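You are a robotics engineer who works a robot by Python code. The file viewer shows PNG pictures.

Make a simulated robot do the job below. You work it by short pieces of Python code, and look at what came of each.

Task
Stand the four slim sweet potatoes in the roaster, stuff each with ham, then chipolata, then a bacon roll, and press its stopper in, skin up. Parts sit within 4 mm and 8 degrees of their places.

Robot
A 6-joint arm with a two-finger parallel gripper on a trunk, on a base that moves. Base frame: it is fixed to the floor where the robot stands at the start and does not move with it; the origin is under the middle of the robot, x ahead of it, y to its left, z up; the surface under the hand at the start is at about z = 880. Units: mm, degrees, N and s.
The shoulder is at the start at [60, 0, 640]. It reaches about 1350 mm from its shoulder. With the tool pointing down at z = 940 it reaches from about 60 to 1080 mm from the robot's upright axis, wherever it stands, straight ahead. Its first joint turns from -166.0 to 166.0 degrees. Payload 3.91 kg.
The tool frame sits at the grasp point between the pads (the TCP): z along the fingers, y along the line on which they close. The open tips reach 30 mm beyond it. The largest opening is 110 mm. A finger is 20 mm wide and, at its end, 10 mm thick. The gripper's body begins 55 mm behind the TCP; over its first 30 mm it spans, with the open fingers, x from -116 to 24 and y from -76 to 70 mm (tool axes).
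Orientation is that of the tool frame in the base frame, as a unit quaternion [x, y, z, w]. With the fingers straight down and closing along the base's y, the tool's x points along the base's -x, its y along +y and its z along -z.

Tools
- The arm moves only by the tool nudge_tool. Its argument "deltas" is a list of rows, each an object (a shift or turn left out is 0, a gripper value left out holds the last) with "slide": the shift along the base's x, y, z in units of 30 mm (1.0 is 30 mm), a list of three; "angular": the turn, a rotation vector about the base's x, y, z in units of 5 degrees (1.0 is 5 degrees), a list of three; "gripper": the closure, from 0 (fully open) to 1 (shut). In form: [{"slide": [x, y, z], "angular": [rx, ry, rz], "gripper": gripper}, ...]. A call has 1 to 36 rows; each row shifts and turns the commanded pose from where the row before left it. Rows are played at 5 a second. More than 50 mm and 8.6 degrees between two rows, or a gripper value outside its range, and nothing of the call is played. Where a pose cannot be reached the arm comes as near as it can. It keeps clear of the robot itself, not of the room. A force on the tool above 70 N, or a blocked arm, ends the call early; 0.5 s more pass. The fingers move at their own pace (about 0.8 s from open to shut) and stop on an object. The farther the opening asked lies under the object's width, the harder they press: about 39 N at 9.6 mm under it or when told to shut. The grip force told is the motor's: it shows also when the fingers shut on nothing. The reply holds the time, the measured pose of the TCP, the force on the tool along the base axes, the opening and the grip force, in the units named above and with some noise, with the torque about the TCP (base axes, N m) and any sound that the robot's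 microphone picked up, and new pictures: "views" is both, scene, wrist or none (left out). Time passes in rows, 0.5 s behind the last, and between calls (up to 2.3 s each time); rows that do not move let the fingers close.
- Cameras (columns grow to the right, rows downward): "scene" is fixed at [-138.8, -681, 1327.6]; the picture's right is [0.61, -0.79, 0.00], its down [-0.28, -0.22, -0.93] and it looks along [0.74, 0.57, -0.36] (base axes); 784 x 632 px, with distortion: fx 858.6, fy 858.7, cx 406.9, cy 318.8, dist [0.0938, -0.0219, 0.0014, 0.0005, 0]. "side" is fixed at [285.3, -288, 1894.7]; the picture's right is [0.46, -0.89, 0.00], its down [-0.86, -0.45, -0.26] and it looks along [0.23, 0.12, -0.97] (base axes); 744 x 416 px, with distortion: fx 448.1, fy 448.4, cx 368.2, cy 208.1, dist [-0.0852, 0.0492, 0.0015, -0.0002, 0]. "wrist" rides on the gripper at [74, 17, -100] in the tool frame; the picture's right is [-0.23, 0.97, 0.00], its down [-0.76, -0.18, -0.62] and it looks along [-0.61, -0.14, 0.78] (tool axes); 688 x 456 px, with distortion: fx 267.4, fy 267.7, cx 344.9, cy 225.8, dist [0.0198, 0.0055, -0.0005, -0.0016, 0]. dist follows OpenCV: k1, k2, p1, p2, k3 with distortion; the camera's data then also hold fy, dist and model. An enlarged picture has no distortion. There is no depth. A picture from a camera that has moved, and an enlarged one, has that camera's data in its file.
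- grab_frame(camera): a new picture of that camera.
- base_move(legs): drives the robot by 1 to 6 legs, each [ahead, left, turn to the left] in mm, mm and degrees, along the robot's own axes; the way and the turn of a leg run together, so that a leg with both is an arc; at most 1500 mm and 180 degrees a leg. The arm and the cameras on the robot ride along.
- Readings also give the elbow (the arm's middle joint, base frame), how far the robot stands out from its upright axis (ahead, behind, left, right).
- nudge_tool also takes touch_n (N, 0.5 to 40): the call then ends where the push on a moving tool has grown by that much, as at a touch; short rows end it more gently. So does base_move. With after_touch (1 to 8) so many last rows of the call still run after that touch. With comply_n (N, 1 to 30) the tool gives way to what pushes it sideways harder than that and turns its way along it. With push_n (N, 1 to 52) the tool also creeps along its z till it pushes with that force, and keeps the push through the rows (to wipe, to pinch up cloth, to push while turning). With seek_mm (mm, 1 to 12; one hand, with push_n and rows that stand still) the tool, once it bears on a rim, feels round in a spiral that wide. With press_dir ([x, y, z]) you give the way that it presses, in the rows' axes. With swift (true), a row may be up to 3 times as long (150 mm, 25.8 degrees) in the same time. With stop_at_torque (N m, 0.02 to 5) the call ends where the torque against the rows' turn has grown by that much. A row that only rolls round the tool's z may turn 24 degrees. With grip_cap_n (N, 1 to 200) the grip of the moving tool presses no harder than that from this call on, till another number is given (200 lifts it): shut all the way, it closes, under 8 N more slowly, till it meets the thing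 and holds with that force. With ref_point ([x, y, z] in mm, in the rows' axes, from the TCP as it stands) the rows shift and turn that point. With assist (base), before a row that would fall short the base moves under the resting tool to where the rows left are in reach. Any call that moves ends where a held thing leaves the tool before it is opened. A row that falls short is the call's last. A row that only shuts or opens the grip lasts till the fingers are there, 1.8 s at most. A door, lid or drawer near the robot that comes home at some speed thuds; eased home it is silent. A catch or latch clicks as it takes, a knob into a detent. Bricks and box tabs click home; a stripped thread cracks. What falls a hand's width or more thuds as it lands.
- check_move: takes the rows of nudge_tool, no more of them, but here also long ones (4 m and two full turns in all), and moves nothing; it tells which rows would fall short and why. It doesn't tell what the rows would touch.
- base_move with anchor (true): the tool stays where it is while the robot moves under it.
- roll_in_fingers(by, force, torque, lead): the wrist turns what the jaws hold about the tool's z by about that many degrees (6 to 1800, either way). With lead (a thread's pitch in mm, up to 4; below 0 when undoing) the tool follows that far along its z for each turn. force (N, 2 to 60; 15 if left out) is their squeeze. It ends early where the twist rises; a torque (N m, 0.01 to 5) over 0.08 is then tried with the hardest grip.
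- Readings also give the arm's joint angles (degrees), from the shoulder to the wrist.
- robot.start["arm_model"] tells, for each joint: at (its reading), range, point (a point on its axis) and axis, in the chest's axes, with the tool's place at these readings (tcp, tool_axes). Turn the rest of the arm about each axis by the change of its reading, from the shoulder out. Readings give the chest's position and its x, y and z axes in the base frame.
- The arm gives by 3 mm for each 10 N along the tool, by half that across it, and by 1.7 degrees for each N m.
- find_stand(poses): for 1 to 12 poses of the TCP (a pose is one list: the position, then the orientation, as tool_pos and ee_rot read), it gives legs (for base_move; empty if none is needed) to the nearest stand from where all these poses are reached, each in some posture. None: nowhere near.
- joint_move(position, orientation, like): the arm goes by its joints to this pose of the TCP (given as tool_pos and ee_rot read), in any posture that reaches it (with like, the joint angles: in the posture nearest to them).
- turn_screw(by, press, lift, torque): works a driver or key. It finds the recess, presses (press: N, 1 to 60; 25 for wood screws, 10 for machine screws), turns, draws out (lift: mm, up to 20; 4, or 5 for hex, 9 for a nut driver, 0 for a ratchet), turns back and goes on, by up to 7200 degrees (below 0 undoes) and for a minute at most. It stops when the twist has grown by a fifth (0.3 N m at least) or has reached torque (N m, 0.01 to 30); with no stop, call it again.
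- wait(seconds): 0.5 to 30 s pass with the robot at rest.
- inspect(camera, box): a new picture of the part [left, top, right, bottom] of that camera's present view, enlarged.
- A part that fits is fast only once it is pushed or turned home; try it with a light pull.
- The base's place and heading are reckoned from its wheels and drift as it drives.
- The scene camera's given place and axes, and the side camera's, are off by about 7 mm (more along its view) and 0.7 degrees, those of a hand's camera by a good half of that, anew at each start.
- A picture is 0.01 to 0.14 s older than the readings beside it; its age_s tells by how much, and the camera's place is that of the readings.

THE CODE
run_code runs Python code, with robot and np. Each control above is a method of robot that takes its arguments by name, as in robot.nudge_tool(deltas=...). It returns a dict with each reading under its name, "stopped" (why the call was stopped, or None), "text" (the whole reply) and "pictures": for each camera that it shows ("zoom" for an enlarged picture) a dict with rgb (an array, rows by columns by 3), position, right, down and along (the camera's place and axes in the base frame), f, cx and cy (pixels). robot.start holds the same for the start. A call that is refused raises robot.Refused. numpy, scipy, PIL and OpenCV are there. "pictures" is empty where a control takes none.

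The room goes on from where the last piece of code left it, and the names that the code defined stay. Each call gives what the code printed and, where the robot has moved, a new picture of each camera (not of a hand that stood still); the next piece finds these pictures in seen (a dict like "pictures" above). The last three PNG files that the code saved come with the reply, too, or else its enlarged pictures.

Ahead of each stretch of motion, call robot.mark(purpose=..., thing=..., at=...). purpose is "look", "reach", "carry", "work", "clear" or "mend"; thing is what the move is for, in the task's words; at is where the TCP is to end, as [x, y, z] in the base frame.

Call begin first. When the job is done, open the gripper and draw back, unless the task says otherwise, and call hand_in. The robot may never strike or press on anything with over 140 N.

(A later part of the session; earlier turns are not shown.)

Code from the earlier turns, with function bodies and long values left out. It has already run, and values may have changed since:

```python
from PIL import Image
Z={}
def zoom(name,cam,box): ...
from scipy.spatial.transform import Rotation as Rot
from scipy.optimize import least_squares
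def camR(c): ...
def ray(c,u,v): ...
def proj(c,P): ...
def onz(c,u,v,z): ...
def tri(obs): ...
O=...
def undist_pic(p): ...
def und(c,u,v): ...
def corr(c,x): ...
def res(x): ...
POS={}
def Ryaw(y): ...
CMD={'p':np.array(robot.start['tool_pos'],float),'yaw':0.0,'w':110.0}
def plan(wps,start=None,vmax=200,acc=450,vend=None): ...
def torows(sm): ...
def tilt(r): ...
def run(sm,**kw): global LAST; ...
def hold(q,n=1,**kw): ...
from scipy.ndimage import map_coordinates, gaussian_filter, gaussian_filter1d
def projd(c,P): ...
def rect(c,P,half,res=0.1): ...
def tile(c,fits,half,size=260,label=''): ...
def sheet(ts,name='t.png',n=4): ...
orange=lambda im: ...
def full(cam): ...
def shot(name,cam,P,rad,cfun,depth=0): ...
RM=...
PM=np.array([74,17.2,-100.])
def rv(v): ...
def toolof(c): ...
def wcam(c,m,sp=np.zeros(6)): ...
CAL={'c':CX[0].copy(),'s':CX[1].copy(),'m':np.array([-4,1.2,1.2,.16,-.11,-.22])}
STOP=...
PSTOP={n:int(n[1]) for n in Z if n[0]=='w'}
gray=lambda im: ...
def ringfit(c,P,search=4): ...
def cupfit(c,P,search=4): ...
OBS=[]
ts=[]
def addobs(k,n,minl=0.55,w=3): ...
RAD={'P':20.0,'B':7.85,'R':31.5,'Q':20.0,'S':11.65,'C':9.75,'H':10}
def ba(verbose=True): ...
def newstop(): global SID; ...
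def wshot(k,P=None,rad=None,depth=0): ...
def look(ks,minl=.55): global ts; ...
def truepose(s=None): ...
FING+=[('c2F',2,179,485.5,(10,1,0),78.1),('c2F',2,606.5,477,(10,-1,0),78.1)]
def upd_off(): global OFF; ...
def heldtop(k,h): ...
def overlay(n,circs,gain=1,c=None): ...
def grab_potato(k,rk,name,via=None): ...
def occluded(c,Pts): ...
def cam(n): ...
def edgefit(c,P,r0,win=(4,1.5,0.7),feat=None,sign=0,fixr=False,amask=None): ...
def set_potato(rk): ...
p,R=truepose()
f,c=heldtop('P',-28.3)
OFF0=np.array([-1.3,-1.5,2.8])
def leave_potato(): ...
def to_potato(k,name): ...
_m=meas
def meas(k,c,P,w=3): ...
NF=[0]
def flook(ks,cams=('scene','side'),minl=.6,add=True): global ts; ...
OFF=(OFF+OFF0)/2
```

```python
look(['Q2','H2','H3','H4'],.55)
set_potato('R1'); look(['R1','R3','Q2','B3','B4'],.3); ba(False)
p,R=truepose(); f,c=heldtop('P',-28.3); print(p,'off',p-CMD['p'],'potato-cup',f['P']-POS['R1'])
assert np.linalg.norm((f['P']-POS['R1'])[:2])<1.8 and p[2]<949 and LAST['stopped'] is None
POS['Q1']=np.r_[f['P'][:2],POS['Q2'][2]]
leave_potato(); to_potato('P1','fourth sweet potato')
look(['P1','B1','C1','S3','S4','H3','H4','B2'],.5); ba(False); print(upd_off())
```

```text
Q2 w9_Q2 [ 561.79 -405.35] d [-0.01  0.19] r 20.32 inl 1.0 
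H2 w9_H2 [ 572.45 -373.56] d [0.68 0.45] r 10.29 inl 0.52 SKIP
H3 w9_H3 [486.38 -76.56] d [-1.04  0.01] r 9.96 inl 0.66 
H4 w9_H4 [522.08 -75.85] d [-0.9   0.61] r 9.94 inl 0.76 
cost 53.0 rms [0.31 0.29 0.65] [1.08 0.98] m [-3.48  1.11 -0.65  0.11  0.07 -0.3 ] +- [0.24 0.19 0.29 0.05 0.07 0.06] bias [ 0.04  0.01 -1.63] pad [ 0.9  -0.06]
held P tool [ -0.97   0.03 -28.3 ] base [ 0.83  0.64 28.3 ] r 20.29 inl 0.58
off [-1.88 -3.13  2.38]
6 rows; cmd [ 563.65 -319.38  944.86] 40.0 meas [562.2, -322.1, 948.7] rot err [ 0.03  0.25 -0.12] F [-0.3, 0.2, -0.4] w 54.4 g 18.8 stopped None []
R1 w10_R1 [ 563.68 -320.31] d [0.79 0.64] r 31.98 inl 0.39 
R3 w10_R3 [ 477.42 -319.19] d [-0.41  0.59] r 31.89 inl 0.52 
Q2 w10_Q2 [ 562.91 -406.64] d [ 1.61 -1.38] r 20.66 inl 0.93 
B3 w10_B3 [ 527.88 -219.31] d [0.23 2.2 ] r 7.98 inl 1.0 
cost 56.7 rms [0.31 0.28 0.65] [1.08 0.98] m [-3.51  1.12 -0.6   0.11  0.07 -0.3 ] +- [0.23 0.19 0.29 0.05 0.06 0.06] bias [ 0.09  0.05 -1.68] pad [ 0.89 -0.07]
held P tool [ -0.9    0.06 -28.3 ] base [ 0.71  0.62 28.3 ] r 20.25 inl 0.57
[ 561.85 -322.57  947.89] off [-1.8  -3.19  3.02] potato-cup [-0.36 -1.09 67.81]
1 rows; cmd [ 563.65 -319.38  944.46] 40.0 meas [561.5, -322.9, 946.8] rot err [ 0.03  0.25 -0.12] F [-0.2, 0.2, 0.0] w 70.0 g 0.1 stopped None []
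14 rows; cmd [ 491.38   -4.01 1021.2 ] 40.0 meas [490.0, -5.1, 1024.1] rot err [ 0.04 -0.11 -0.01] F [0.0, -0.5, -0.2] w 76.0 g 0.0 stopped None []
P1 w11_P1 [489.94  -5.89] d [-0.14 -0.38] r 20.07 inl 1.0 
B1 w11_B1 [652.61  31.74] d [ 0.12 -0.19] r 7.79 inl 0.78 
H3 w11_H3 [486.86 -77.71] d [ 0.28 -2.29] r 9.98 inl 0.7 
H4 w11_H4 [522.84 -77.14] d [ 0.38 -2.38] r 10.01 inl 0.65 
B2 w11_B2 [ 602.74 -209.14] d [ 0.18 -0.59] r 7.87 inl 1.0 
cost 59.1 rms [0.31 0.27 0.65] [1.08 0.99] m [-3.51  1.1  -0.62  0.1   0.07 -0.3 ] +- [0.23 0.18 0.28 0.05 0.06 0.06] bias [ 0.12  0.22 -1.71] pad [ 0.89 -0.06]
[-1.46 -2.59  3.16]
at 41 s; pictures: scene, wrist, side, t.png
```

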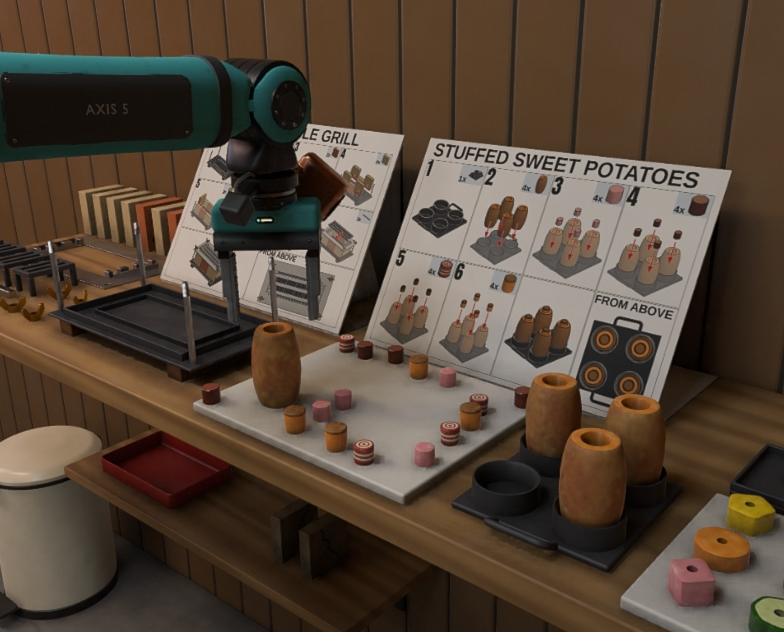

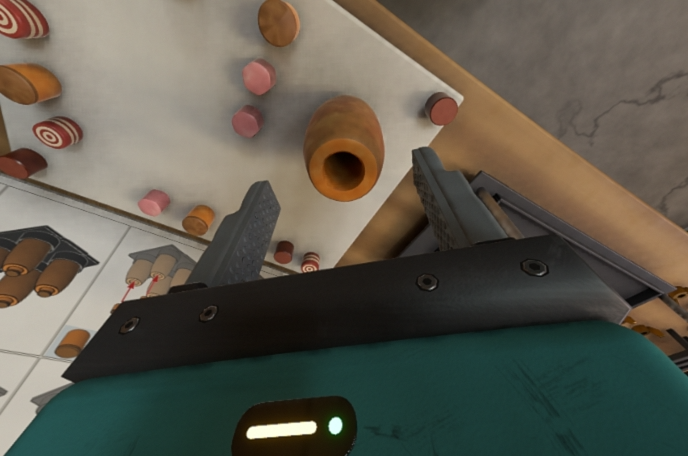

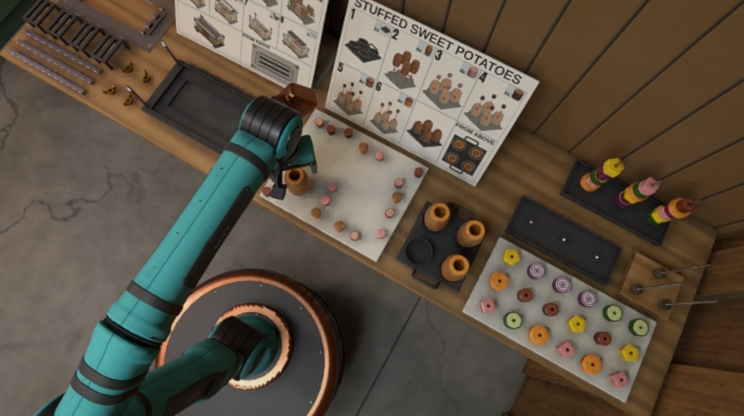

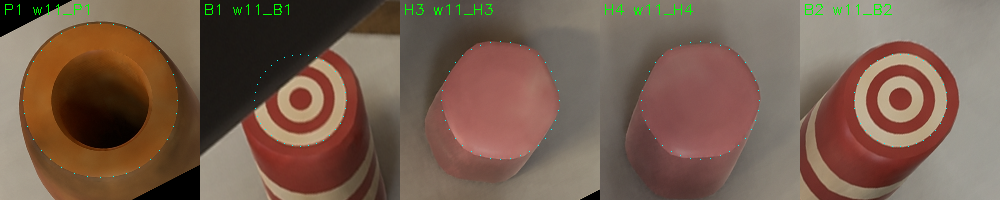

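```python
import inspect as _i
ZP={'S':5.0,'C':-0.6,'H':-0.6}; RP={'S':11.7,'C':9.8,'H':10.0}
for g in ZP:
    RAD[g]=RP[g]
    for k in POS:
        if k[0]==g and k!='cardBL':
            os_=[o for o in OBS if o['k']==k]; z=POS['B2'][2]+ZP[g]
            if os_: POS[k]=np.mean([onz(cam(o['n']),*o['uv'],z) for o in os_],0)
            else: POS[k][2]=z
def ba(verbose=True):
    ks=sorted({o['k'] for o in OBS}); st=sorted(STOP); grp=sorted({k[0] for k in ks})
    def unpack(x):
        d={'c':x[0:6],'s':x[6:12],'m':x[12:18],'bias':x[18:21],'pad':x[21:23]}; i=23
        d['sp']={s:x[i+6*j:i+6*j+6] for j,s in enumerate(st)}; i+=6*len(st)
        d['z']=dict(zip(grp,x[i:i+len(grp)])); i+=len(grp)
        d['r']=dict(zip(grp,x[i:i+len(grp)])); i+=len(grp)
        d['P']={k:np.r_[x[i+2*j:i+2*j+2],d['z'][k[0]]] for j,k in enumerate(ks)}; return d
    x0=np.r_[CAL['c'],CAL['s'],CAL['m'],CAL['bias'],CAL['pad'],np.concatenate([STOP[s]['sp'] for s in st]),[next(POS[k][2] for k in ks if k[0]==g) for g in grp],[RAD[g] for g in grp],np.concatenate([POS[k][:2] for k in ks])]
    TT={s:toolof(STOP[s]['c']) for s in st}; FX={a:(np.array(Z[a+'0']['position']),camR(Z[a+'0'])) for a in 'cs'}
    def res(x,parts=False):
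        d=unpack(x); r=[];rf=[]
        RS=Rot.from_rotvec(np.radians([d['sp'][s][3:] for s in st])).as_matrix()
        T={s:(TT[s][0]+d['sp'][s][:3],RS[j]@TT[s][1]) for j,s in enumerate(st)}; Rm=rv(d['m'][3:])@RM
        C={s:(T[s][0]+T[s][1]@(PM+d['m'][:3]),T[s][1]@Rm) for s in st}
        for a in 'cs': C[a]=(FX[a][0]+d[a][:3],rv(d[a][3:])@FX[a][1])
        def err(n,P,uv):
            p,R=C[PSTOP[n] if n[0]=='w' else n[0]]; q=(P-p)@R; z=Z[n]
            return np.array([q[0]-(uv[0]-z['cx'])/z['f']*q[2],q[1]-(uv[1]-z['cy'])/z['f']*q[2]]), p
        for o in OBS:
            P=d['P'][o['k']]; e,p=err(o['n'],P,o['uv']); r+=list(e/(0.12 if o['k'][0] in 'PBRQ' else .4))
            r.append((o['ar']*(p[2]-P[2])-d['r'][o['k'][0]])/(0.06 if o['n'][0]=='w' and o['k'][0] in 'PBRQ' else .5))
        for n,s,u,v,(fx,sg,ex),w in FING:
            P=T[s][0]+T[s][1]@np.array([fx+np.sign(fx)*d['pad'][1],sg*(w/2+ex+d['pad'][0]),30]); rf+=list(err(n,P,(u,v))[0]/(0.25 if n[0]=='w' else .45))
        rp=list(d['c']/[5,5,5,.45,.45,.45])+list(d['s']/[5,5,5,.45,.45,.45])+list(d['m']/[3,3,3,.25,.25,.25])+list(d['pad']/.5)
        for s in st:
            rp+=list((d['sp'][s][:3]-d['bias'])/0.8)+list(d['sp'][s][3:]/.08)+list((T[s][0]-STOP[s]['meas'])/1.0)
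        if 'Q' in grp: rp.append((d['r']['Q']-d['r']['P'])/.02)
        for g in ZP:
            if g in grp: rp+=[(d['z'][g]-d['z']['B']-ZP[g])/.5,(d['r'][g]-RP[g])/.3]
        if parts: return np.array(r).reshape(-1,3),np.array(rf).reshape(-1,2),T
        return np.r_[r,rf,rp]
    s=least_squares(res,x0,loss='soft_l1',f_scale=2,max_nfev=12); d=unpack(s.x); sd=unpack(np.sqrt(np.diag(np.linalg.pinv(s.jac.T@s.jac))))
    for a in ['c','s','m','bias','pad']: CAL[a]=d[a].copy()
    for q in st: STOP[q]['sp']=d['sp'][q].copy()
    POS.update(d['P']); RAD.update(d['r']); r,rf,T=res(s.x,True)
    print('cost',round(s.cost,1),'rms',r.std(0),rf.std(0),'m',d['m'],'+-',sd['m'],'bias',d['bias'],'pad',d['pad'])
    if verbose:
        print({g:(float(round(d['z'][g],2)),float(round(d['r'][g],2))) for g in grp})
        for q in st[-8:]: print('stop',q,'sp',d['sp'][q],'true-cmd',T[q][0]-STOP[q]['cmd'],'true-meas',T[q][0]-STOP[q]['meas'])
        print({k:np.round(POS[k][:2],1).tolist() for k in ks})
    for o,e in zip(OBS,r):
        if abs(e).max()>3.5: print('outlier',o['k'],o['n'],e)
look(['C1','S4','S1','C2','H1'],.55); flook(['Q1']); ba()
def tri2(obs):
    A=np.zeros((3,3));b=np.zeros(3)
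    for n,u,v in obs:
        o,d=ray(cam(n),*und(Z[n],u,v)); M=np.eye(3)-np.outer(d,d); A+=M;b+=M@o
    return np.linalg.solve(A,b)
print('posts',tri2([('c0',184,283),('w0A',402,128)]),tri2([('c0',271.5,258),('w0A',514,378)]))
p0,R0=truepose(0)
print('orange lens',R0.T@(tri2([('cF',669,241),('sF',495,48)])-p0))
for k in ['cardTR','cardBR','cardBL']: POS[k]=tri2(O[k][:0]+[(n,u,v) for n,u,v in O[k]]) if k=='cardBL' else POS[k]; print(k,POS[k])
```

```text
C1 w11_C1 [443.08  56.87] d [ 0.28 -0.3 ] r 9.89 inl 0.84 
S4 w11_S4 [449.52 -72.38] d [0.09 0.62] r 11.78 inl 1.0 
S1 w11_S1 [641.04 -93.94] d [-0.9   0.81] r 12.97 inl 0.49 SKIP
C2 w11_C2 [649.37  -1.95] d [-0.36 -0.31] r 10.43 inl 0.94 
H1 w11_H1 [ 642.79 -137.76] d [ 0.18 -0.33] r 9.92 inl 0.72 
Q1 c103_Q1 [ 561.79 -321.9 ] d [-0.77  0.05] r 20.06 inl 0.93 
Q1 s104_Q1 [ 561.96 -321.94] d [-0.6   0.01] r 20.11 inl 0.99 
cost 63.3 rms [0.33 0.29 0.65] [1.08 0.99] m [-3.52  1.09 -0.63  0.1   0.07 -0.3 ] +- [0.22 0.16 0.28 0.04 0.05 0.05] bias [ 0.12  0.22 -1.71] pad [ 0.89 -0.06]
{'B': (910.33, 7.85), 'C': (909.8, 9.98), 'H': (909.59, 9.95), 'P': (981.24, 20.11), 'Q': (976.36, 20.11), 'R': (908.3, 31.49), 'S': (915.13, 11.77)}
stop 4 sp [ 0.18 -0.59 -1.11  0.02  0.04 -0.05] true-cmd [-1.65 -1.38  3.38] true-meas [-0.81 -0.51  0.93]
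stop 5 sp [-0.22 -0.12 -1.73 -0.   -0.02  0.  ] true-cmd [-1.78 -1.4   3.15] true-meas [0.65 0.88 0.55]
stop 6 sp [ 0.25  1.1  -1.93 -0.   -0.03  0.05] true-cmd [-2.09 -1.79  1.61] true-meas [ 0.33  0.45 -0.49]
stop 7 sp [-0.47  0.3  -1.5   0.04 -0.   -0.02] true-cmd [-1.15 -2.08  2.58] true-meas [ 0.54  0.79 -0.82]
stop 8 sp [-0.41 -0.34 -1.37 -0.01  0.02  0.01] true-cmd [-1.53 -1.76  3.  ] true-meas [-0.34  0.91  0.  ]
stop 9 sp [ 0.36 -0.37 -2.    0.05  0.02 -0.01] true-cmd [-1.86 -2.93  2.46] true-meas [ 0.85 -1.2   0.48]
stop 10 sp [ 0.28  0.09 -3.6  -0.04  0.01 -0.02] true-cmd [-1.77 -3.08  2.96] true-meas [-0.32 -0.36 -0.88]
stop 11 sp [ 0.28  0.57 -1.75  0.02  0.05 -0.01] true-cmd [-1.5  -2.62  3.19] true-meas [-0.12 -1.53  0.29]
{'B1': [652.5, 32.2], 'B2': [602.6, -208.4], 'B3': [527.7, -221.3], 'B4': [443.4, -175.0], 'C1': [442.9, 57.0], 'C2': [649.6, -1.8], 'C4': [648.9, -238.2], 'H1': [642.8, -137.7], 'H2': [476.3, -226.3], 'H3': [486.7, -77.0], 'H4': [522.3, -76.4], 'P1': [490.1, -5.4], 'P2': [577.6, -8.3], 'P3': [565.0, -77.5], 'P3old': [581.7, -121.3], 'P4': [501.5, -131.9], 'Q1': [561.9, -321.9], 'Q2': [561.3, -405.1], 'Q4': [477.2, -405.5], 'R1': [563.0, -320.7], 'R2': [561.7, -405.7], 'R3': [477.9, -319.6], 'R4': [476.6, -404.5], 'S1': [642.1, -94.7], 'S2': [568.1, -219.9], 'S3': [446.4, -134.7], 'S4': [449.5, -72.6]}
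posts [ 482.31  135.78 1010.01] [ 619.6   130.19 1009.38]
orange lens [-99.13 -67.78 -72.08]
cardTR [ 833.79 -376.82 1143.73]
cardBR [ 688.5  -371.28  878.36]
cardBL [703.49  46.77 883.62]
at 41 s; pictures: t.png, f.png
```

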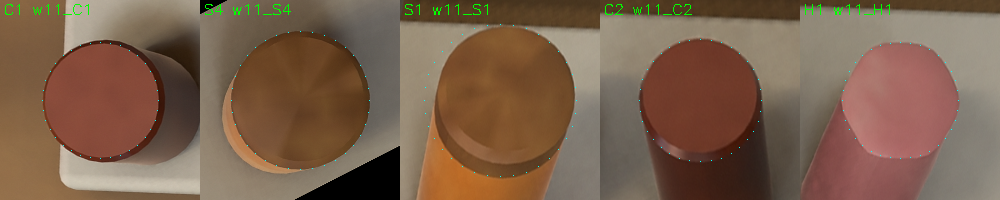

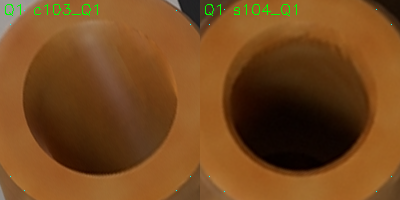

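```python
def locate():
    s=SID; os_=[o for o in OBS if o['n'][0]=='w' and PSTOP[o['n']]==s]; p0,R0=toolof(STOP[s]['c']); Rm=rv(CAL['m'][3:])@RM
    def res(x):
        p=p0+x[:3];R=rv(x[3:])@R0; pc=p+R@(PM+CAL['m'][:3]);Rc=R@Rm; r=[]
        for o in os_:
            P=POS[o['k']];q=(P-pc)@Rc;z=Z[o['n']]; good=o['k'][0] in 'PBRQ'
            r+=list((q[:2]-(o['uv']-[z['cx'],z['cy']])/z['f']*q[2])/(.12 if good else .4))+[(o['ar']*(pc[2]-P[2])-RAD[o['k'][0]])/(.06 if good else .5)]
        return np.r_[r,(x[:3]-CAL['bias'])/.6,x[3:]/.04,(p-STOP[s]['meas'])/.8]
    q=least_squares(res,STOP[s]['sp'],loss='soft_l1',f_scale=2); STOP[s]['sp']=q.x
    for o,e in zip(os_,q.fun[:3*len(os_)].reshape(-1,3)):
        if abs(e).max()>3.5: print('outlier',o['k'],e)
    print('located',truepose()[0],'off',upd_off(),'n',len(os_))
def set_potato(rk):
    locate(); p,R=truepose(); f,c=heldtop('P',-28.3)
    g=np.r_[POS[rk][:2]-(f['P']-p)[:2],947.4]-OFF
    sm=plan([dict(p=g+[0,0,15],v=90),dict(p=g+[0,0,5],v=50),dict(p=g,v=18)]); sm+=hold(sm[-1],1)
    r=run(sm); newstop(); STOP[SID]['held']=[(0,0,-20,42,27.5)]
upd_off()
grab_potato('P1','R3','fourth sweet potato'); STOP[SID]['held']=[(0,0,-20,52,27)]
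look(['R3','Q4','Q2','B4','S3'],.3)
set_potato('R3'); look(['R3','Q4','B4','S3'],.3); locate()
p,R=truepose(); f,c=heldtop('P',-28.3); print('potato-cup',f['P']-POS['R3']); POS['Q3']=np.r_[f['P'][:2],POS['Q2'][2]]
```

```text
7 rows; cmd [491.57  -2.74 949.81] 40.0 meas [489.5, -5.4, 952.1] rot err [ 0.14  0.29 -0.01] F [0.5, 0.2, -0.5] w 53.4 g 19.7 stopped None []
14 rows; cmd [ 479.41 -316.95  981.81] 40.0 meas [477.4, -319.3, 984.6] rot err [ 0.14  0.29 -0.01] F [0.6, 0.1, -1.4] w 53.4 g 19.3 stopped None []
R3 w12_R3 [ 477.8  -320.06] d [-0.11 -0.49] r 31.46 inl 0.52 
Q4 w12_Q4 [ 477.32 -405.81] d [ 0.12 -0.3 ] r 20.02 inl 0.93 
Q2 w12_Q2 [ 561.11 -405.19] d [-0.22 -0.12] r 20.01 inl 0.99 
B4 w12_B4 [ 443.14 -175.79] d [-0.25 -0.82] r 7.84 inl 1.0 
S3 w12_S3 [ 446.1  -135.25] d [-0.25 -0.57] r 11.71 inl 0.94 
located [ 477.66 -318.83  984.34] off [-1.75 -1.88  2.53] n 5
held P tool [ -0.65   0.4  -28.3 ] base [ 0.33  0.65 28.3 ] r 20.1 inl 0.57
6 rows; cmd [ 479.32 -318.35  944.87] 40.0 meas [477.4, -322.1, 947.5] rot err [ 0.24  0.33 -0.01] F [-0.1, -0.2, -1.4] w 53.4 g 18.6 stopped None []
R3 w13_R3 [ 478.14 -319.47] d [0.23 0.1 ] r 31.58 inl 0.4 
Q4 w13_Q4 [ 477.56 -405.8 ] d [ 0.36 -0.3 ] r 20.1 inl 0.83 
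B4 w13_B4 [ 443.77 -173.98] d [0.39 0.99] r 7.89 inl 1.0 
S3 w13_S3 [ 447.11 -132.9 ] d [0.76 1.78] r 11.98 inl 0.33 
located [ 477.38 -321.19  947.66] off [-1.94 -2.84  2.79] n 4
held P tool [ -0.62   0.4  -28.3 ] base [ 0.32  0.6  28.3 ] r 20.07 inl 0.57
potato-cup [-0.2  -1.02 67.66]
at 48 s; pictures: scene, wrist, side, t.png
```

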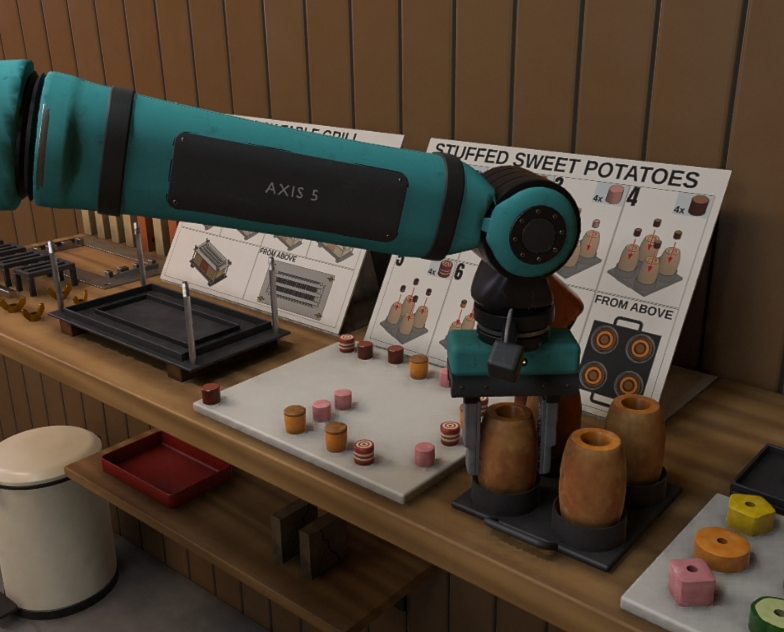

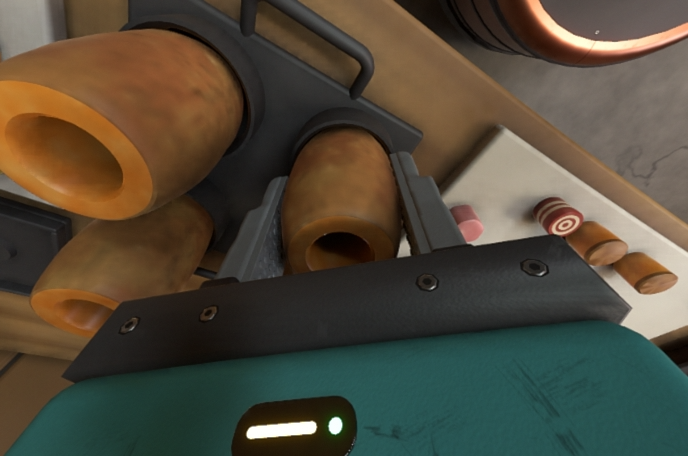

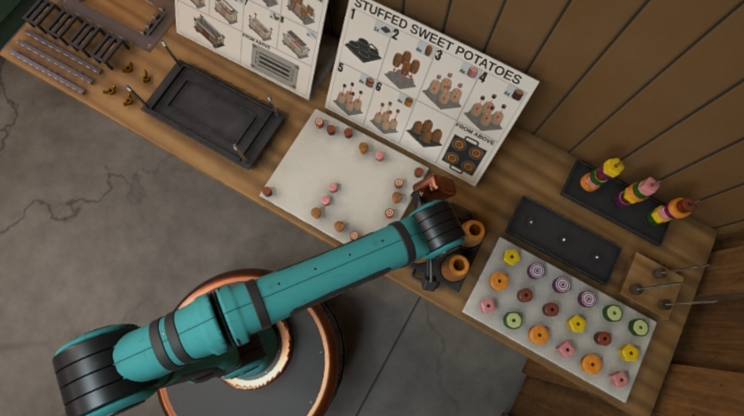

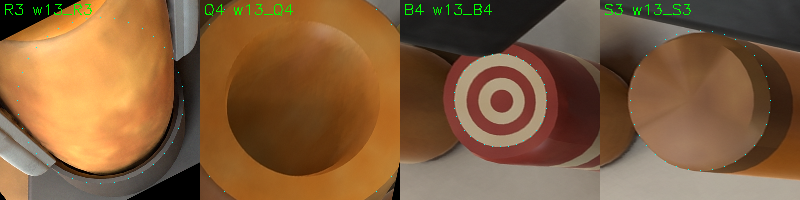

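```python
OBS[:]=[o for o in OBS if o['n'] not in('w13_S3',)]
f=meas('C',cam('sA'),POS['C3']); POS['C3']=f['P']; print('C3',f['P'],f['r'],f['inl'])
def hexphase(f):
    d=f['pts']-f['P'][:2]; a=np.arctan2(d[:,1],d[:,0]); r=np.hypot(*d.T)
    s=least_squares(lambda x:x[0]+x[1]*np.cos(a)+x[2]*np.sin(a)+x[3]*np.cos(6*a)+x[4]*np.sin(6*a)-r,[10,0,0,0,0],loss='cauchy',f_scale=.15).x
    return (np.degrees(np.arctan2(s[4],s[3]))/6)%60, np.hypot(s[3],s[4]), s[0], f['P'][:2]+s[1:3]
for k,n in [('H1','w8_H1'),('H1','w11_H1'),('H2','w5_H2'),('H2','sD'),('H3','w11_H3'),('H4','w11_H4'),('H4','sD')]:
    print(k,'corner azimuth (= yaw for a grip on flats), amp, r',hexphase(meas(k,cam(n),POS[k])))
cn=np.cross(POS['cardBL']-POS['cardBR'],POS['cardTR']-POS['cardBR']); cn/=np.linalg.norm(cn); cn*=-np.sign(cn[0])
import itertools
BOX={'orange':[(-122,-45),(-80,0),(-150,-57)],'body':[(-26,26),(-60,60),(-110,-55)],'cam':[(55,98),(-3,40),(-130,-82)]}
def clearance(k,yaw,rest,w=35,z=931):
    R=Ryaw(yaw).as_matrix(); p=np.r_[POS[k][:2],z]; out={}
    def d2(P,bx): q=R.T@(P-p); return np.hypot(max(bx[0][0]-q[0],q[0]-bx[0][1],0),max(bx[1][0]-q[1],q[1]-bx[1][1],0))
    out['nb']=min([d2(POS[j],[(-10,10),(-w/2-11,w/2+11)])-(12 if j[0]=='S' else 10.5) for j in rest if j!=k]+[99])
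    out['card']=min((p+R@np.array(c)-POS['cardBR'])@cn for b in BOX.values() for c in itertools.product(*b))
    out['pot']=min(d2(POS[j],BOX[b])-21 for j in ['Q1','Q2','Q3','Q4'] for b in ['orange','body'])
    out['post']=min(d2(np.array(P),b)-5 for P in [(482,136,0),(620,130,0)] for b in BOX.values())
    return out
order=['H2','H3','H4','H1','C4','C3','C2','C1','B4','B3','B2','B1','S1','S2','S3','S4']
for i,k in enumerate(order):
    print(k,' '.join('%d:%d'%(y,min(clearance(k,y,order[i:]).values())) for y in range(-10,151,10)))
```

```text
C3 [661.55 -42.82 909.76] 9.867182267955316 0.7166666666666667
H1 corner azimuth (= yaw for a grip on flats), amp, r (np.float64(26.826562842649853), np.float64(0.2101135627214446), np.float64(9.946521730273036), array([ 642.69, -137.54]))
H1 corner azimuth (= yaw for a grip on flats), amp, r (np.float64(29.922637377446765), np.float64(0.29181823536497514), np.float64(9.91322845124819), array([ 642.88, -137.89]))
H2 corner azimuth (= yaw for a grip on flats), amp, r (np.float64(11.315244313064147), np.float64(0.3009656410408083), np.float64(9.897004248232527), array([ 476.3 , -226.19]))
H2 corner azimuth (= yaw for a grip on flats), amp, r (np.float64(9.282081727218303), np.float64(0.2572209945745055), np.float64(9.90694737224623), array([ 476.25, -226.27]))
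H3 corner azimuth (= yaw for a grip on flats), amp, r (np.float64(24.501468404549186), np.float64(0.286286964369612), np.float64(9.929852196747607), array([486.65, -76.88]))
H4 corner azimuth (= yaw for a grip on flats), amp, r (np.float64(34.39248347219963), np.float64(0.27385169956913635), np.float64(9.916744331538267), array([522.29, -76.33]))
H4 corner azimuth (= yaw for a grip on flats), amp, r (np.float64(31.578169290244187), np.float64(0.2891920688285357), np.float64(9.862352021093555), array([522.41, -76.36]))
H2 -10:-21 0:-5 10:8 20:8 30:9 40:15 50:17 60:13 70:11 80:11 90:12 100:12 110:11 120:11 130:13 140:16 150:9
H3 -10:14 0:15 10:13 20:11 30:7 40:3 50:-1 60:-4 70:-4 80:-3 90:-3 100:-4 110:-5 120:-2 130:1 140:6 150:10
H4 -10:50 0:50 10:49 20:45 30:40 40:36 50:33 60:31 70:30 80:31 90:32 100:31 110:30 120:32 130:34 140:38 150:43
H1 -10:-7 0:-10 10:-20 20:-26 30:-29 40:-27 50:-22 60:-13 70:-1 80:13 90:20 100:20 110:18 120:15 130:11 140:6 150:2
C4 -10:-15 0:-18 10:-28 20:-34 30:-37 40:-35 50:-30 60:-21 70:-9 80:5 90:16 100:19 110:23 120:28 130:32 140:33 150:25
C3 -10:-21 0:-24 10:-34 20:-40 30:-43 40:-41 50:-36 60:-27 70:-15 80:0 90:15 100:22 110:20 120:16 130:14 140:13 150:10
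C2 -10:-9 0:-12 10:-22 20:-29 30:-31 40:-30 50:-25 60:-16 70:-4 80:11 90:13 100:9 110:6 120:1 130:-5 140:-3 150:-5
C1 -10:19 0:18 10:23 20:32 30:42 40:30 50:15 60:0 70:-5 80:-5 90:-5 100:-5 110:-5 120:-5 130:4 140:19 150:22
B4 -10:0 0:0 10:-1 20:-1 30:1 40:6 50:10 60:14 70:16 80:18 90:18 100:17 110:14 120:11 130:6 140:2 150:-1
B3 -10:-7 0:2 10:17 20:16 30:13 40:9 50:5 60:0 70:-1 80:0 90:0 100:0 110:-1 120:0 130:3 140:8 150:12
B2 -10:9 0:12 10:13 20:6 30:4 40:5 50:8 60:5 70:0 80:-3 90:-5 100:-4 110:-4 120:-4 130:-5 140:-2 150:2
B1 -10:-11 0:-14 10:-24 20:-30 30:-33 40:-32 50:-26 60:-18 70:-5 80:9 90:25 100:10 110:-5 120:-5 130:-5 140:-5 150:-5
S1 -10:-5 0:-8 10:-18 20:-24 30:-27 40:-26 50:-21 60:-12 70:0 80:15 90:31 100:39 110:42 120:42 130:44 140:43 150:35
S2 -10:18 0:20 10:18 20:15 30:18 40:25 50:35 60:44 70:50 80:54 90:54 100:52 110:46 120:38 130:28 140:20 150:16
S3 -10:21 0:21 10:20 20:20 30:21 40:24 50:28 60:33 70:37 80:39 90:40 100:38 110:35 120:30 130:26 140:22 150:20
S4 -10:99 0:99 10:99 20:99 30:99 40:99 50:99 60:99 70:89 80:84 90:81 100:72 110:61 120:62 130:75 140:95 150:99
at 48 s; pictures: none, as the robot has not moved
```

```python
YAW={'H3':22,'H4':33,'H2':70,'H1':90,'C4':100,'C3':100,'C2':88,'C1':30,'B3':20,'B2':12,'B4':70,'B1':90,'S1':95,'S2':75,'S3':60,'S4':60}
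REST=list(YAW); QTOP={k:0 for k in ['Q1','Q2','Q3','Q4']}
NAME={'H':'ham','C':'chipolata','B':'bacon roll','S':'stopper'}
def pathcheck(sm,held=0,skip=(),tau=.15):
    seq=[dict(CMD)]+sm+[sm[-1]]*3; X=np.array([np.r_[q['p']+OFF,q['yaw'],max(q['w'],21)] for q in seq]); t=np.arange(len(X))*.2
    T=np.arange(0,t[-1],.02); Xi=np.array([np.interp(T,t,X[:,j]) for j in range(5)]).T; Y=Xi.copy()
    for i in range(1,len(Y)): Y[i]=Y[i-1]+(Xi[i]-Y[i-1])*.02/tau
    best={}
    for x in np.vstack([Xi[::2],Y[::2]]):
        R=Ryaw(x[3]).as_matrix(); h=x[4]/2
        pts=[(a,s*(h+b),z) for a in(-10,0,10) for s in(1,-1) for b,z in[(0,30),(10,30),(15,0),(15,-25),(15,-50)]]
        if held: pts+=[(12*np.cos(a),12*np.sin(a),30+held) for a in np.arange(0,6.28,.785)]
        for b in BOX.values(): pts+=list(itertools.product(np.linspace(*b[0],4),np.linspace(*b[1],5),b[2]))
        W=x[:3]+np.array(pts)@R.T
        obs=[(k,POS[k],28,POS[k][2]+QTOP[k]) for k in QTOP]+[(k,POS[k],12,POS[k][2]) for k in REST]+[('post',(482,136),5,1012),('post',(620,130),5,1012)]
        for k,P,r,zt in obs:
            if k in skip: continue
            d=np.hypot(np.maximum(np.hypot(W[:,0]-P[0],W[:,1]-P[1])-r,0),np.maximum(W[:,2]-zt,0)).min(); best[k]=min(best.get(k,999),d)
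        best['card']=min(best.get('card',999),((W-POS['cardBR'])@cn).min())
    o=sorted(best.items(),key=lambda a:a[1])[:4]; print('clear',[(k,round(float(v),1)) for k,v in o]); return o[0][1]
def reach_plan(k,zc=1030,w0=None):
    a=CMD['p']+OFF; w=37 if k[0]=='S' else 35; t=np.r_[POS[k][:2],POS[k][2]+46]
    first=dict(p=np.r_[a[:2],zc]-OFF,r=(min(22,(zc-a[2])*.75),30),w=w0 or w,yaw=CMD['yaw'])
    if t[1]>-160:
        s=(-255-a[1])/(t[1]-a[1]); via=np.r_[a[:2]+(t-a)[:2]*s,zc]
        W=[first,dict(p=via-OFF,r=40),dict(p=t+[0,0,25]-OFF,r=(50,25),yaw=YAW[k],w=w),dict(p=t-OFF)]
    else: W=[first,dict(p=np.r_[t[:2],zc]-OFF,r=(35,50),w=w),dict(p=t+[0,0,12]-OFF,yaw=YAW[k]),dict(p=t-OFF)]
    return plan(W)
OFF0=np.array([-1.7,-2.4,2.8]); OFF=OFF0.copy()
leave_potato()
sm=reach_plan('H3',zc=1042,w0=70); pathcheck(sm,skip=['Q3'])
for q in sm: print(q['p']+OFF,round(q['yaw']),round(q['w']))
```

```text
1 rows; cmd [ 479.32 -318.35  944.47] 40.0 meas [477.7, -322.3, 947.1] rot err [ 0.24  0.33 -0.01] F [0.0, -0.7, -0.8] w 69.6 g 0.1 stopped None []
clear [('S4', 15.0), ('H3', 16.9), ('Q4', 19.1), ('H4', 19.9)]
[ 477.62 -320.75  955.89] 40 70
[ 477.62 -320.75  981.76] 40 70
[ 477.62 -320.75 1013.94] 40 70
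[ 477.83 -315.14 1034.92] 40 70
[ 478.79 -289.33 1041.99] 38 66
[ 480.22 -250.76 1038.05] 35 61
[ 481.61 -213.11 1027.55] 32 55
[ 482.98 -176.12 1014.79] 29 49
[ 484.35 -139.13 1002.03] 26 43
[ 485.59 -105.57  989.21] 24 38
[486.37 -84.64 974.3 ] 22 35
[486.63 -77.5  960.72] 22 35
[486.65 -76.99 955.59] 22 35
at 49 s; pictures: scene, wrist, side
```

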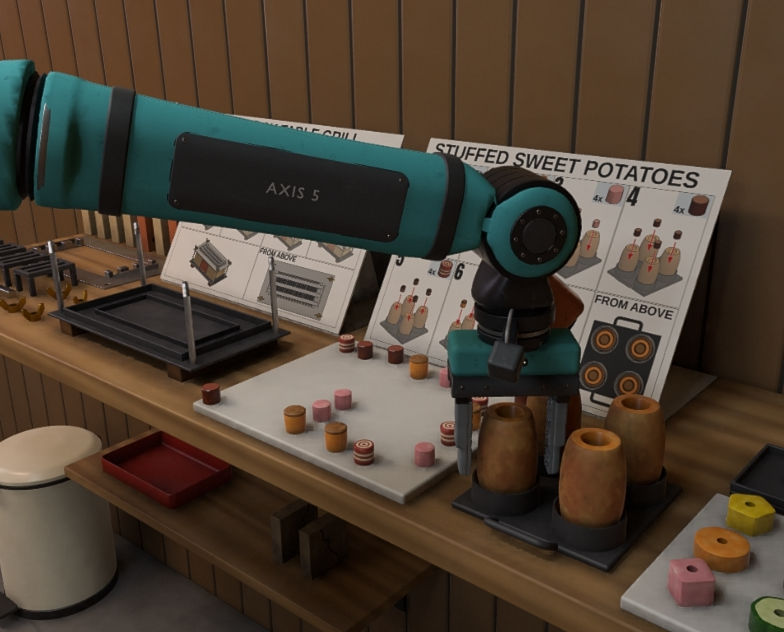

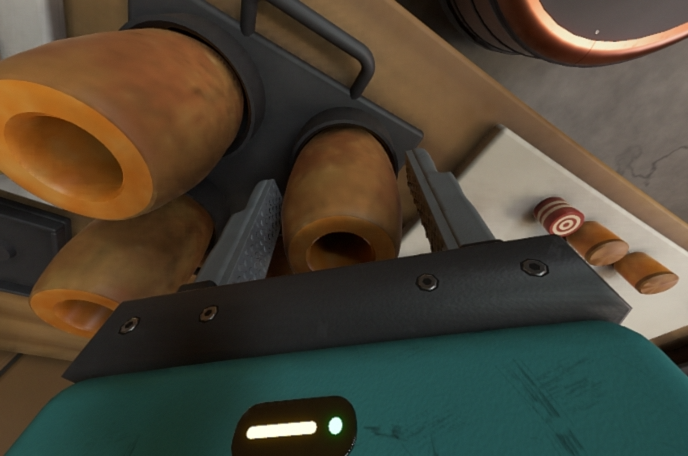

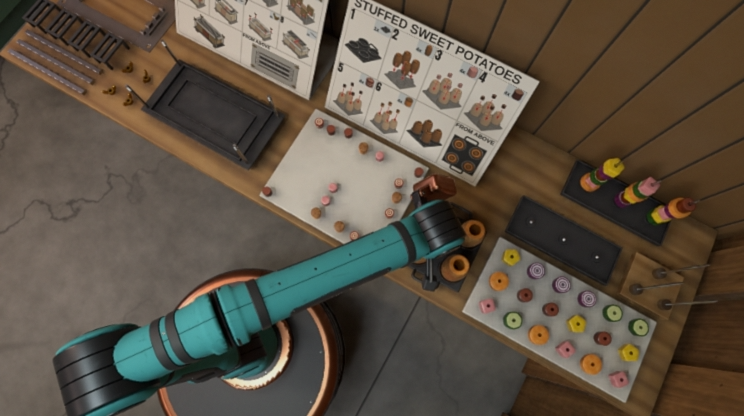

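```python
robot.mark(purpose='reach',thing='ham',at=[486.7,-77,931])
r=run(sm); newstop()
look(['H3','S4','S3','B4','B3','B2','H2','C1'],.55); locate()
flook(['Q1','Q2','Q3','Q4'])
```

```text
13 rows; cmd [488.35 -74.59 952.79] 22.0 meas [485.7, -77.6, 955.1] rot err [0.09 0.13 0.26] F [0.0, 0.7, 0.2] w 36.7 g 0.1 stopped None []
H3 w14_H3 [486.85 -77.91] d [ 0.2  -0.92] r 9.88 inl 0.66 
S4 w14_S4 [449.85 -73.45] d [ 0.31 -0.83] r 11.77 inl 1.0 
S3 w14_S3 [ 446.68 -134.94] d [ 0.32 -0.26] r 11.92 inl 0.79 
B4 w14_B4 [ 443.83 -175.42] d [ 0.44 -0.45] r 7.83 inl 1.0 
B3 w14_B3 [ 527.86 -221.76] d [ 0.15 -0.46] r 7.84 inl 1.0 
B2 w14_B2 [ 602.56 -209.02] d [-0.04 -0.6 ] r 7.84 inl 1.0 
H2 w14_H2 [ 476.64 -226.53] d [ 0.3  -0.26] r 9.91 inl 0.59 
C1 w14_C1 [443.59  55.26] d [ 0.67 -1.7 ] r 9.66 inl 0.89 
located [485.68 -77.01 955.12] off [-2.67 -2.43  2.34] n 8
Q1 c105_Q1 [ 561.87 -321.85] d [-0.08  0.04] r 20.06 inl 0.92 
Q2 c105_Q2 [ 561.32 -405.07] d [-0.02 -0.  ] r 20.07 inl 0.93 
Q3 c105_Q3 [ 477.25 -320.69] d [-0.45 -0.09] r 20.04 inl 1.0 
Q4 c105_Q4 [ 477.16 -405.52] d [-0.04 -0.01] r 20.03 inl 0.93 
Q1 s106_Q1 [ 561.97 -321.94] d [ 0.02 -0.05] r 20.11 inl 1.0 
Q2 s106_Q2 [ 561.32 -405.06] d [-0.02  0.01] r 20.08 inl 1.0 
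Q3 s106_Q3 [ 477.39 -320.67] d [-0.32 -0.08] r 20.08 inl 0.97 
Q4 s106_Q4 [ 477.18 -405.46] d [-0.01  0.05] r 20.08 inl 1.0
at 52 s; pictures: scene, wrist, side, t.png, f.png
```

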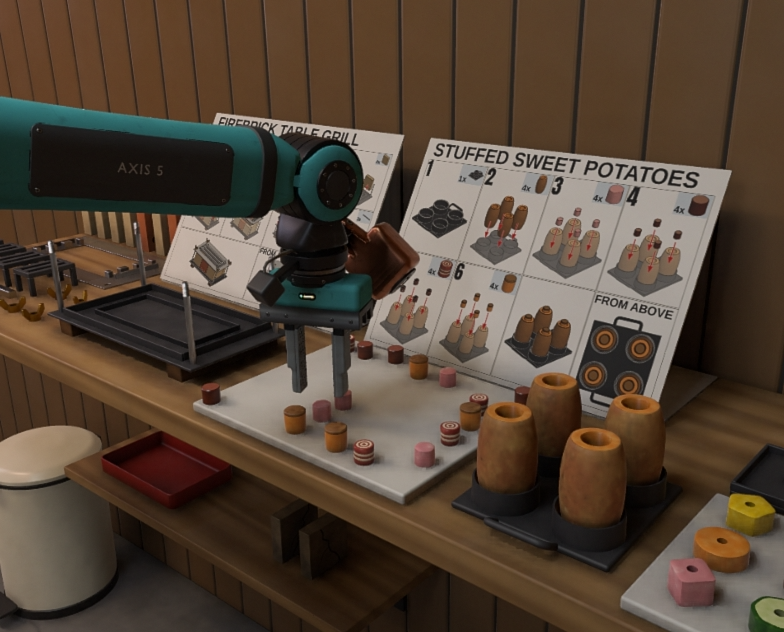

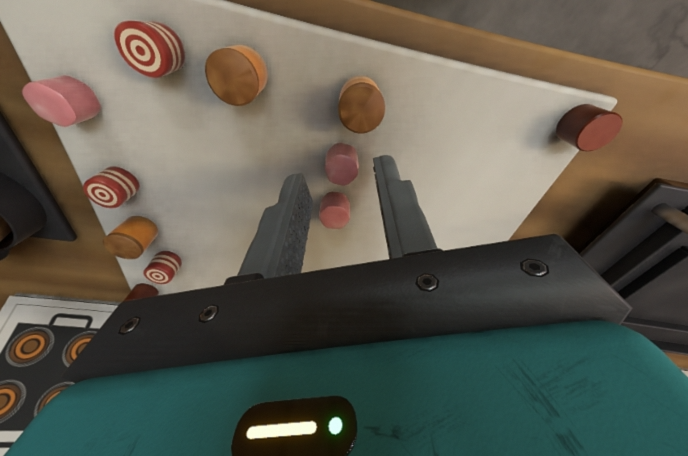

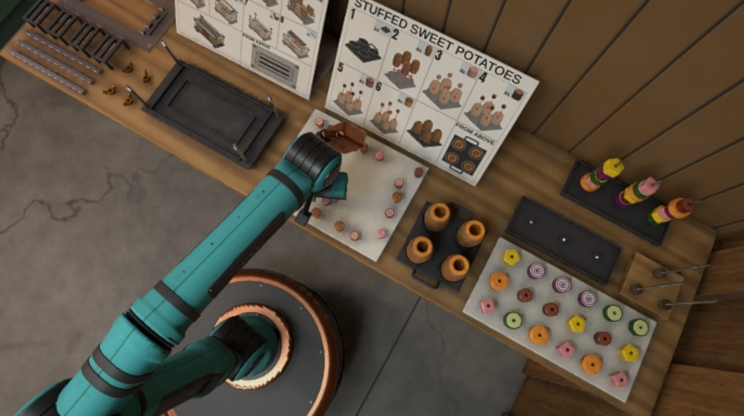

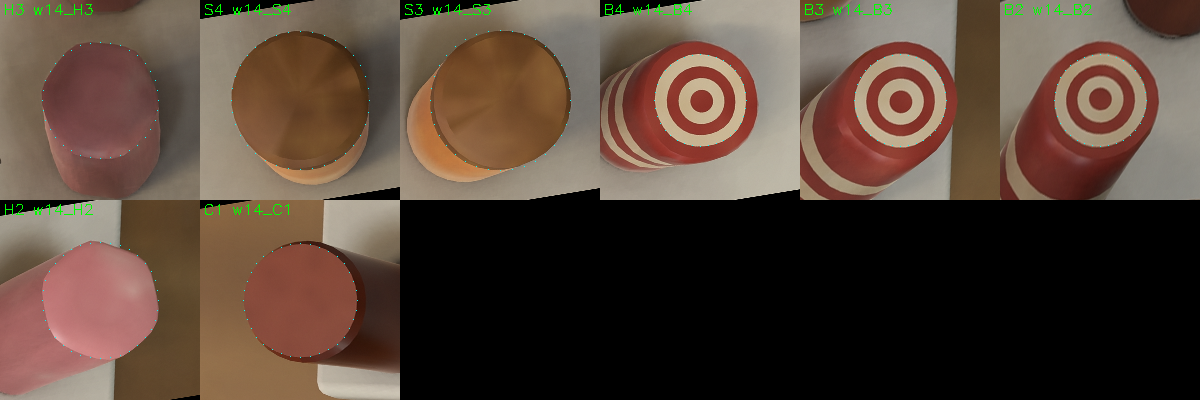

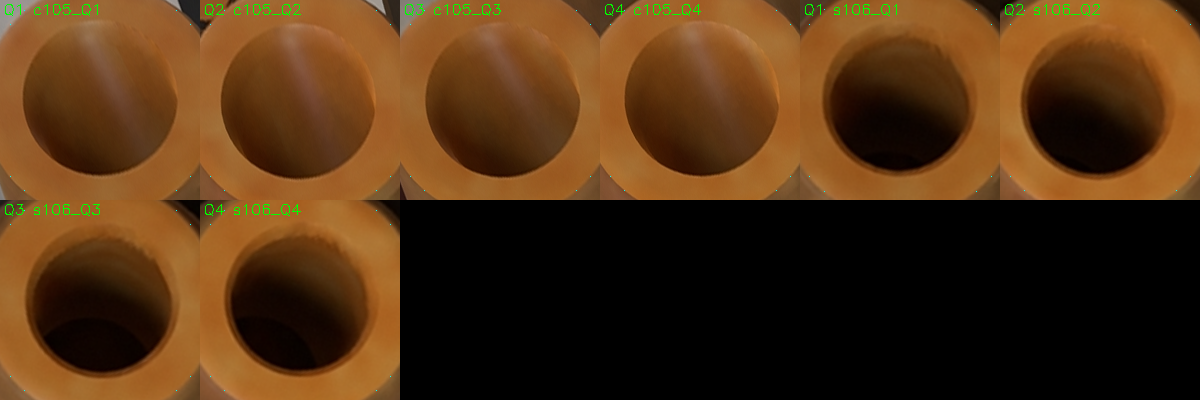

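```python
import time; t0=time.time(); ba(False); print(time.time()-t0); upd_off()
def addobs(k,n,minl=0.55,w=3):
    c=cam(n); f=meas(k,c,POS[k],w)
    if f is None: print(k,n,'none'); return
    ok=f['inl']>=minl and abs(f['r']-RAD[k[0]])<.7
    print(k,n,f['P'][:2],'d',(f['P']-POS[k])[:2],'r',round(f['r'],2),'inl',round(f['inl'],2),'' if ok else 'SKIP')
    if ok: OBS.append(dict(k=k,n=n,uv=proj(c,f['P'])[0],ar=f['r']/(c['position'][2]-f['P'][2])))
    t=tile(c,[f],{'P':26,'Q':26,'R':38}.get(k[0],17),size=200,label=k+' '+n); ts.append(np.clip(t*2.2,0,255).astype(np.uint8) if k[0]=='R' else t); return f
GD=9.0
def pick(k,q,cap=15,gd=GD,zc=1045,gap=8):
    global HELD
    g=np.r_[POS[k][:2],POS[k][2]-gd+30]-OFF
    sm=plan([dict(p=g,v=70)]); sm+=hold(sm[-1],1)+hold(sm[-1],1,w=0)
    r=run(sm,grip_cap_n=cap)
    assert r['stopped'] is None and 16<r['gripper_width']<26
    REST.remove(k); below=POS[k][2]-891.5-gd; HELD=dict(k=k,below=below,top=30-gd)
    robot.mark(purpose='carry',thing=NAME[k[0]],at=[float(POS[q][0]),float(POS[q][1]),1008.5])
    a=CMD['p']+OFF; t=np.r_[POS[q][:2],POS[q][2]+30+below+gap]; o=OFF0
    if a[1]>-160:
        s=(-250-a[1])/(t[1]-a[1]); via=np.r_[a[:2]+(t-a)[:2]*s,zc]
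        W=[dict(p=CMD['p']+[0,0,55],r=(25,40)),dict(p=via-o,r=40),dict(p=np.r_[t[:2],zc]-o,r=(35,20)),dict(p=t-o)]
    else: W=[dict(p=np.r_[CMD['p'][:2],zc-o[2]],r=(55,35)),dict(p=np.r_[t[:2],zc]-o,r=(35,20)),dict(p=t-o)]
    sm=plan(W); assert pathcheck(sm,held=below)>4
    r=run(sm); assert r['stopped'] is None and r['gripper_width']>16
    newstop(); STOP[SID]['held']=[(0,0,30-gd,30+below,13.5 if k[0]=='S' else 12.3)]
pick('H3','Q4')
look(['Q4','Q3','Q2','Q1','B4'],.3); locate()
f,c=heldtop('H',21); sheet(ts+[tile(c,[f],17,200)],n=6)
Image.fromarray(Z['w%d_Q4'%SID]['rgb']).save('f.png')
```

```text
cost 70.0 rms [0.32 0.28 0.61] [1.08 1.  ] m [-3.58  1.08 -0.61  0.1   0.09 -0.3 ] +- [0.21 0.15 0.27 0.04 0.05 0.05] bias [ 0.06  0.15 -1.68] pad [ 0.88 -0.07]
1.136185646057129
5 rows; cmd [489.31 -74.58 928.16] 22.0 meas [486.6, -77.5, 930.0] rot err [0.07 0.25 0.26] F [0.5, -0.3, 0.0] w 19.9 g 12.9 stopped None []
clear [('Q4', 7.6), ('S4', 10.9), ('H4', 11.5), ('Q3', 27.6)]
14 rows; cmd [ 478.98 -403.26 1020.51] 22.0 meas [478.0, -405.4, 1023.0] rot err [0.2  0.16 0.04] F [-0.3, -0.2, -0.1] w 19.9 g 12.9 stopped None []
Q4 w15_Q4 [ 477.6  -405.39] d [0.32 0.27] r 20.07 inl 0.42 
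Q3 w15_Q3 [ 477.48 -320.39] d [0.07 0.41] r 20.23 inl 0.75 
Q2 w15_Q2 [ 561.53 -405.01] d [0.15 0.2 ] r 20.16 inl 0.27 SKIP
Q1 w15_Q1 none
B4 w15_B4 [ 443.79 -175.02] d [0.41 0.08] r 7.84 inl 1.0 
located [ 477.74 -405.99 1022.67] off [-1.24 -2.73  2.16] n 3
held H tool [-0.01  0.08 21.  ] base [ -0.14   0.18 -21.  ] r 10.05 inl 0.4
at 58 s; pictures: scene, wrist, side, t.png, f.png
```

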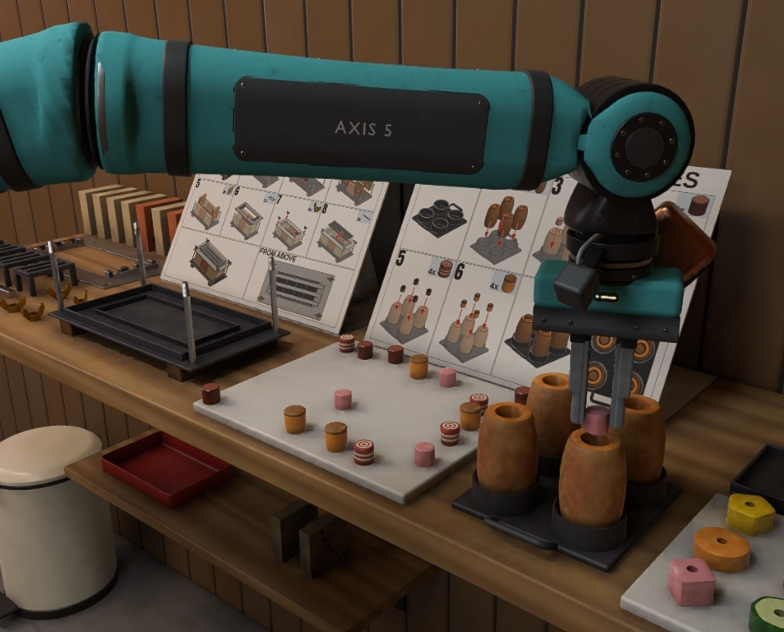

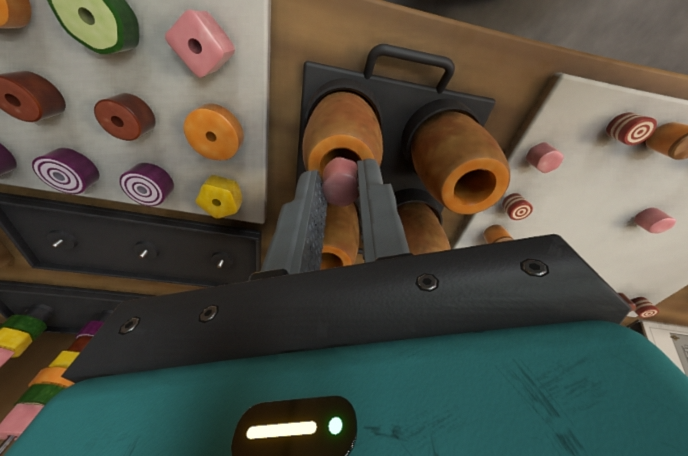

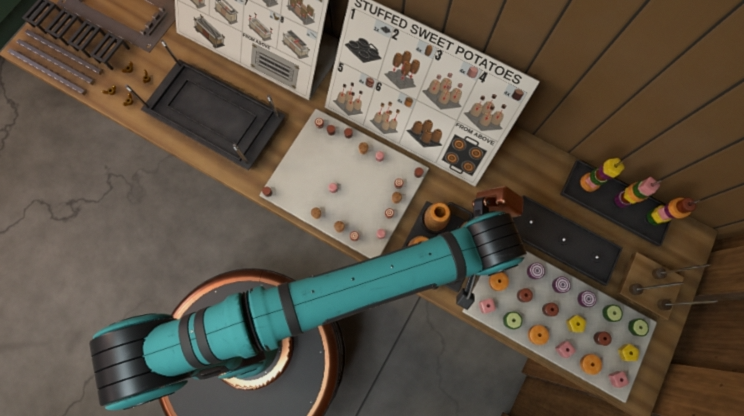

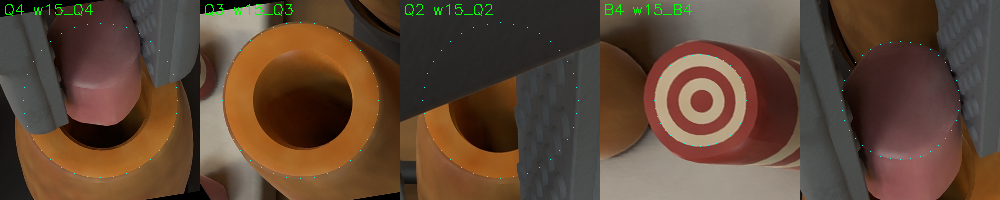

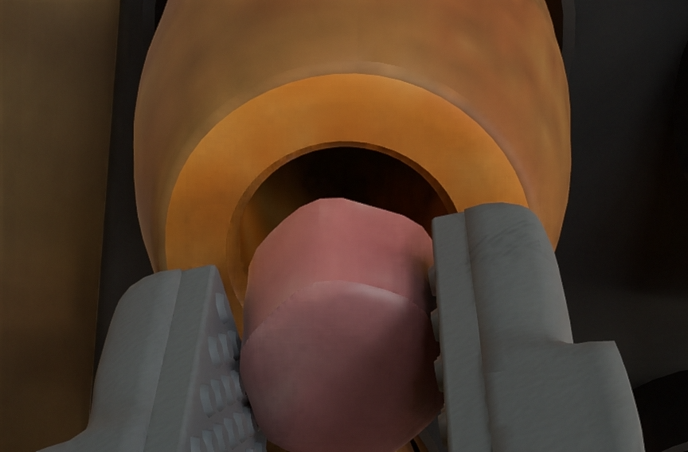

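```python
def insert(q,hoff):
    g=np.r_[POS[q][:2]-hoff[:2],POS[q][2]+32]-OFF
    sm=plan([dict(p=np.r_[g[:2],CMD['p'][2]-5],r=2,v=35),dict(p=g,v=30)]); sm+=hold(sm[-1],1)
    r=run(sm); assert r['stopped'] is None and abs(r['force'][2])<2.5 and np.hypot(*r['force'][:2])<3
    robot.mark(purpose='clear',thing=NAME[HELD['k'][0]],at=[float(x) for x in CMD['p']+OFF])
    r=run(hold(dict(CMD,w=35),1))
    newstop(); n=wshot(q,rad=24); Image.fromarray(np.clip(Z[n]['rgb']*1.6,0,255).astype(np.uint8)).save('f.png')
p,R=truepose(); insert('Q4',f['P']-p)
look(['Q4','Q3','B4'],.3); locate(); print(truepose()[0]-POS['Q4'])
```

```text
4 rows; cmd [ 478.66 -403.1  1006.13] 22.0 meas [476.9, -406.6, 1009.0] rot err [0.2  0.16 0.04] F [-0.7, 0.0, 0.2] w 19.9 g 12.9 stopped None []
1 rows; cmd [ 478.66 -403.1  1006.13] 22.0 meas [477.3, -405.9, 1007.5] rot err [-0.02  0.11  0.26] F [0.1, -0.6, 0.4] w 34.8 g 0.1 stopped None []
Q4 w16_Q4 [ 477.53 -404.63] d [0.25 1.03] r 19.99 inl 0.53 
Q3 w16_Q3 [ 477.57 -319.93] d [0.16 0.87] r 20.01 inl 0.93 
B4 w16_B4 [ 443.47 -174.79] d [0.09 0.31] r 7.83 inl 1.0 
located [ 476.69 -405.44 1008.4 ] off [-1.97 -2.34  2.27] n 3
[-0.59  0.22 32.11]
at 59 s; pictures: scene, wrist, side, f.png, t.png
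```

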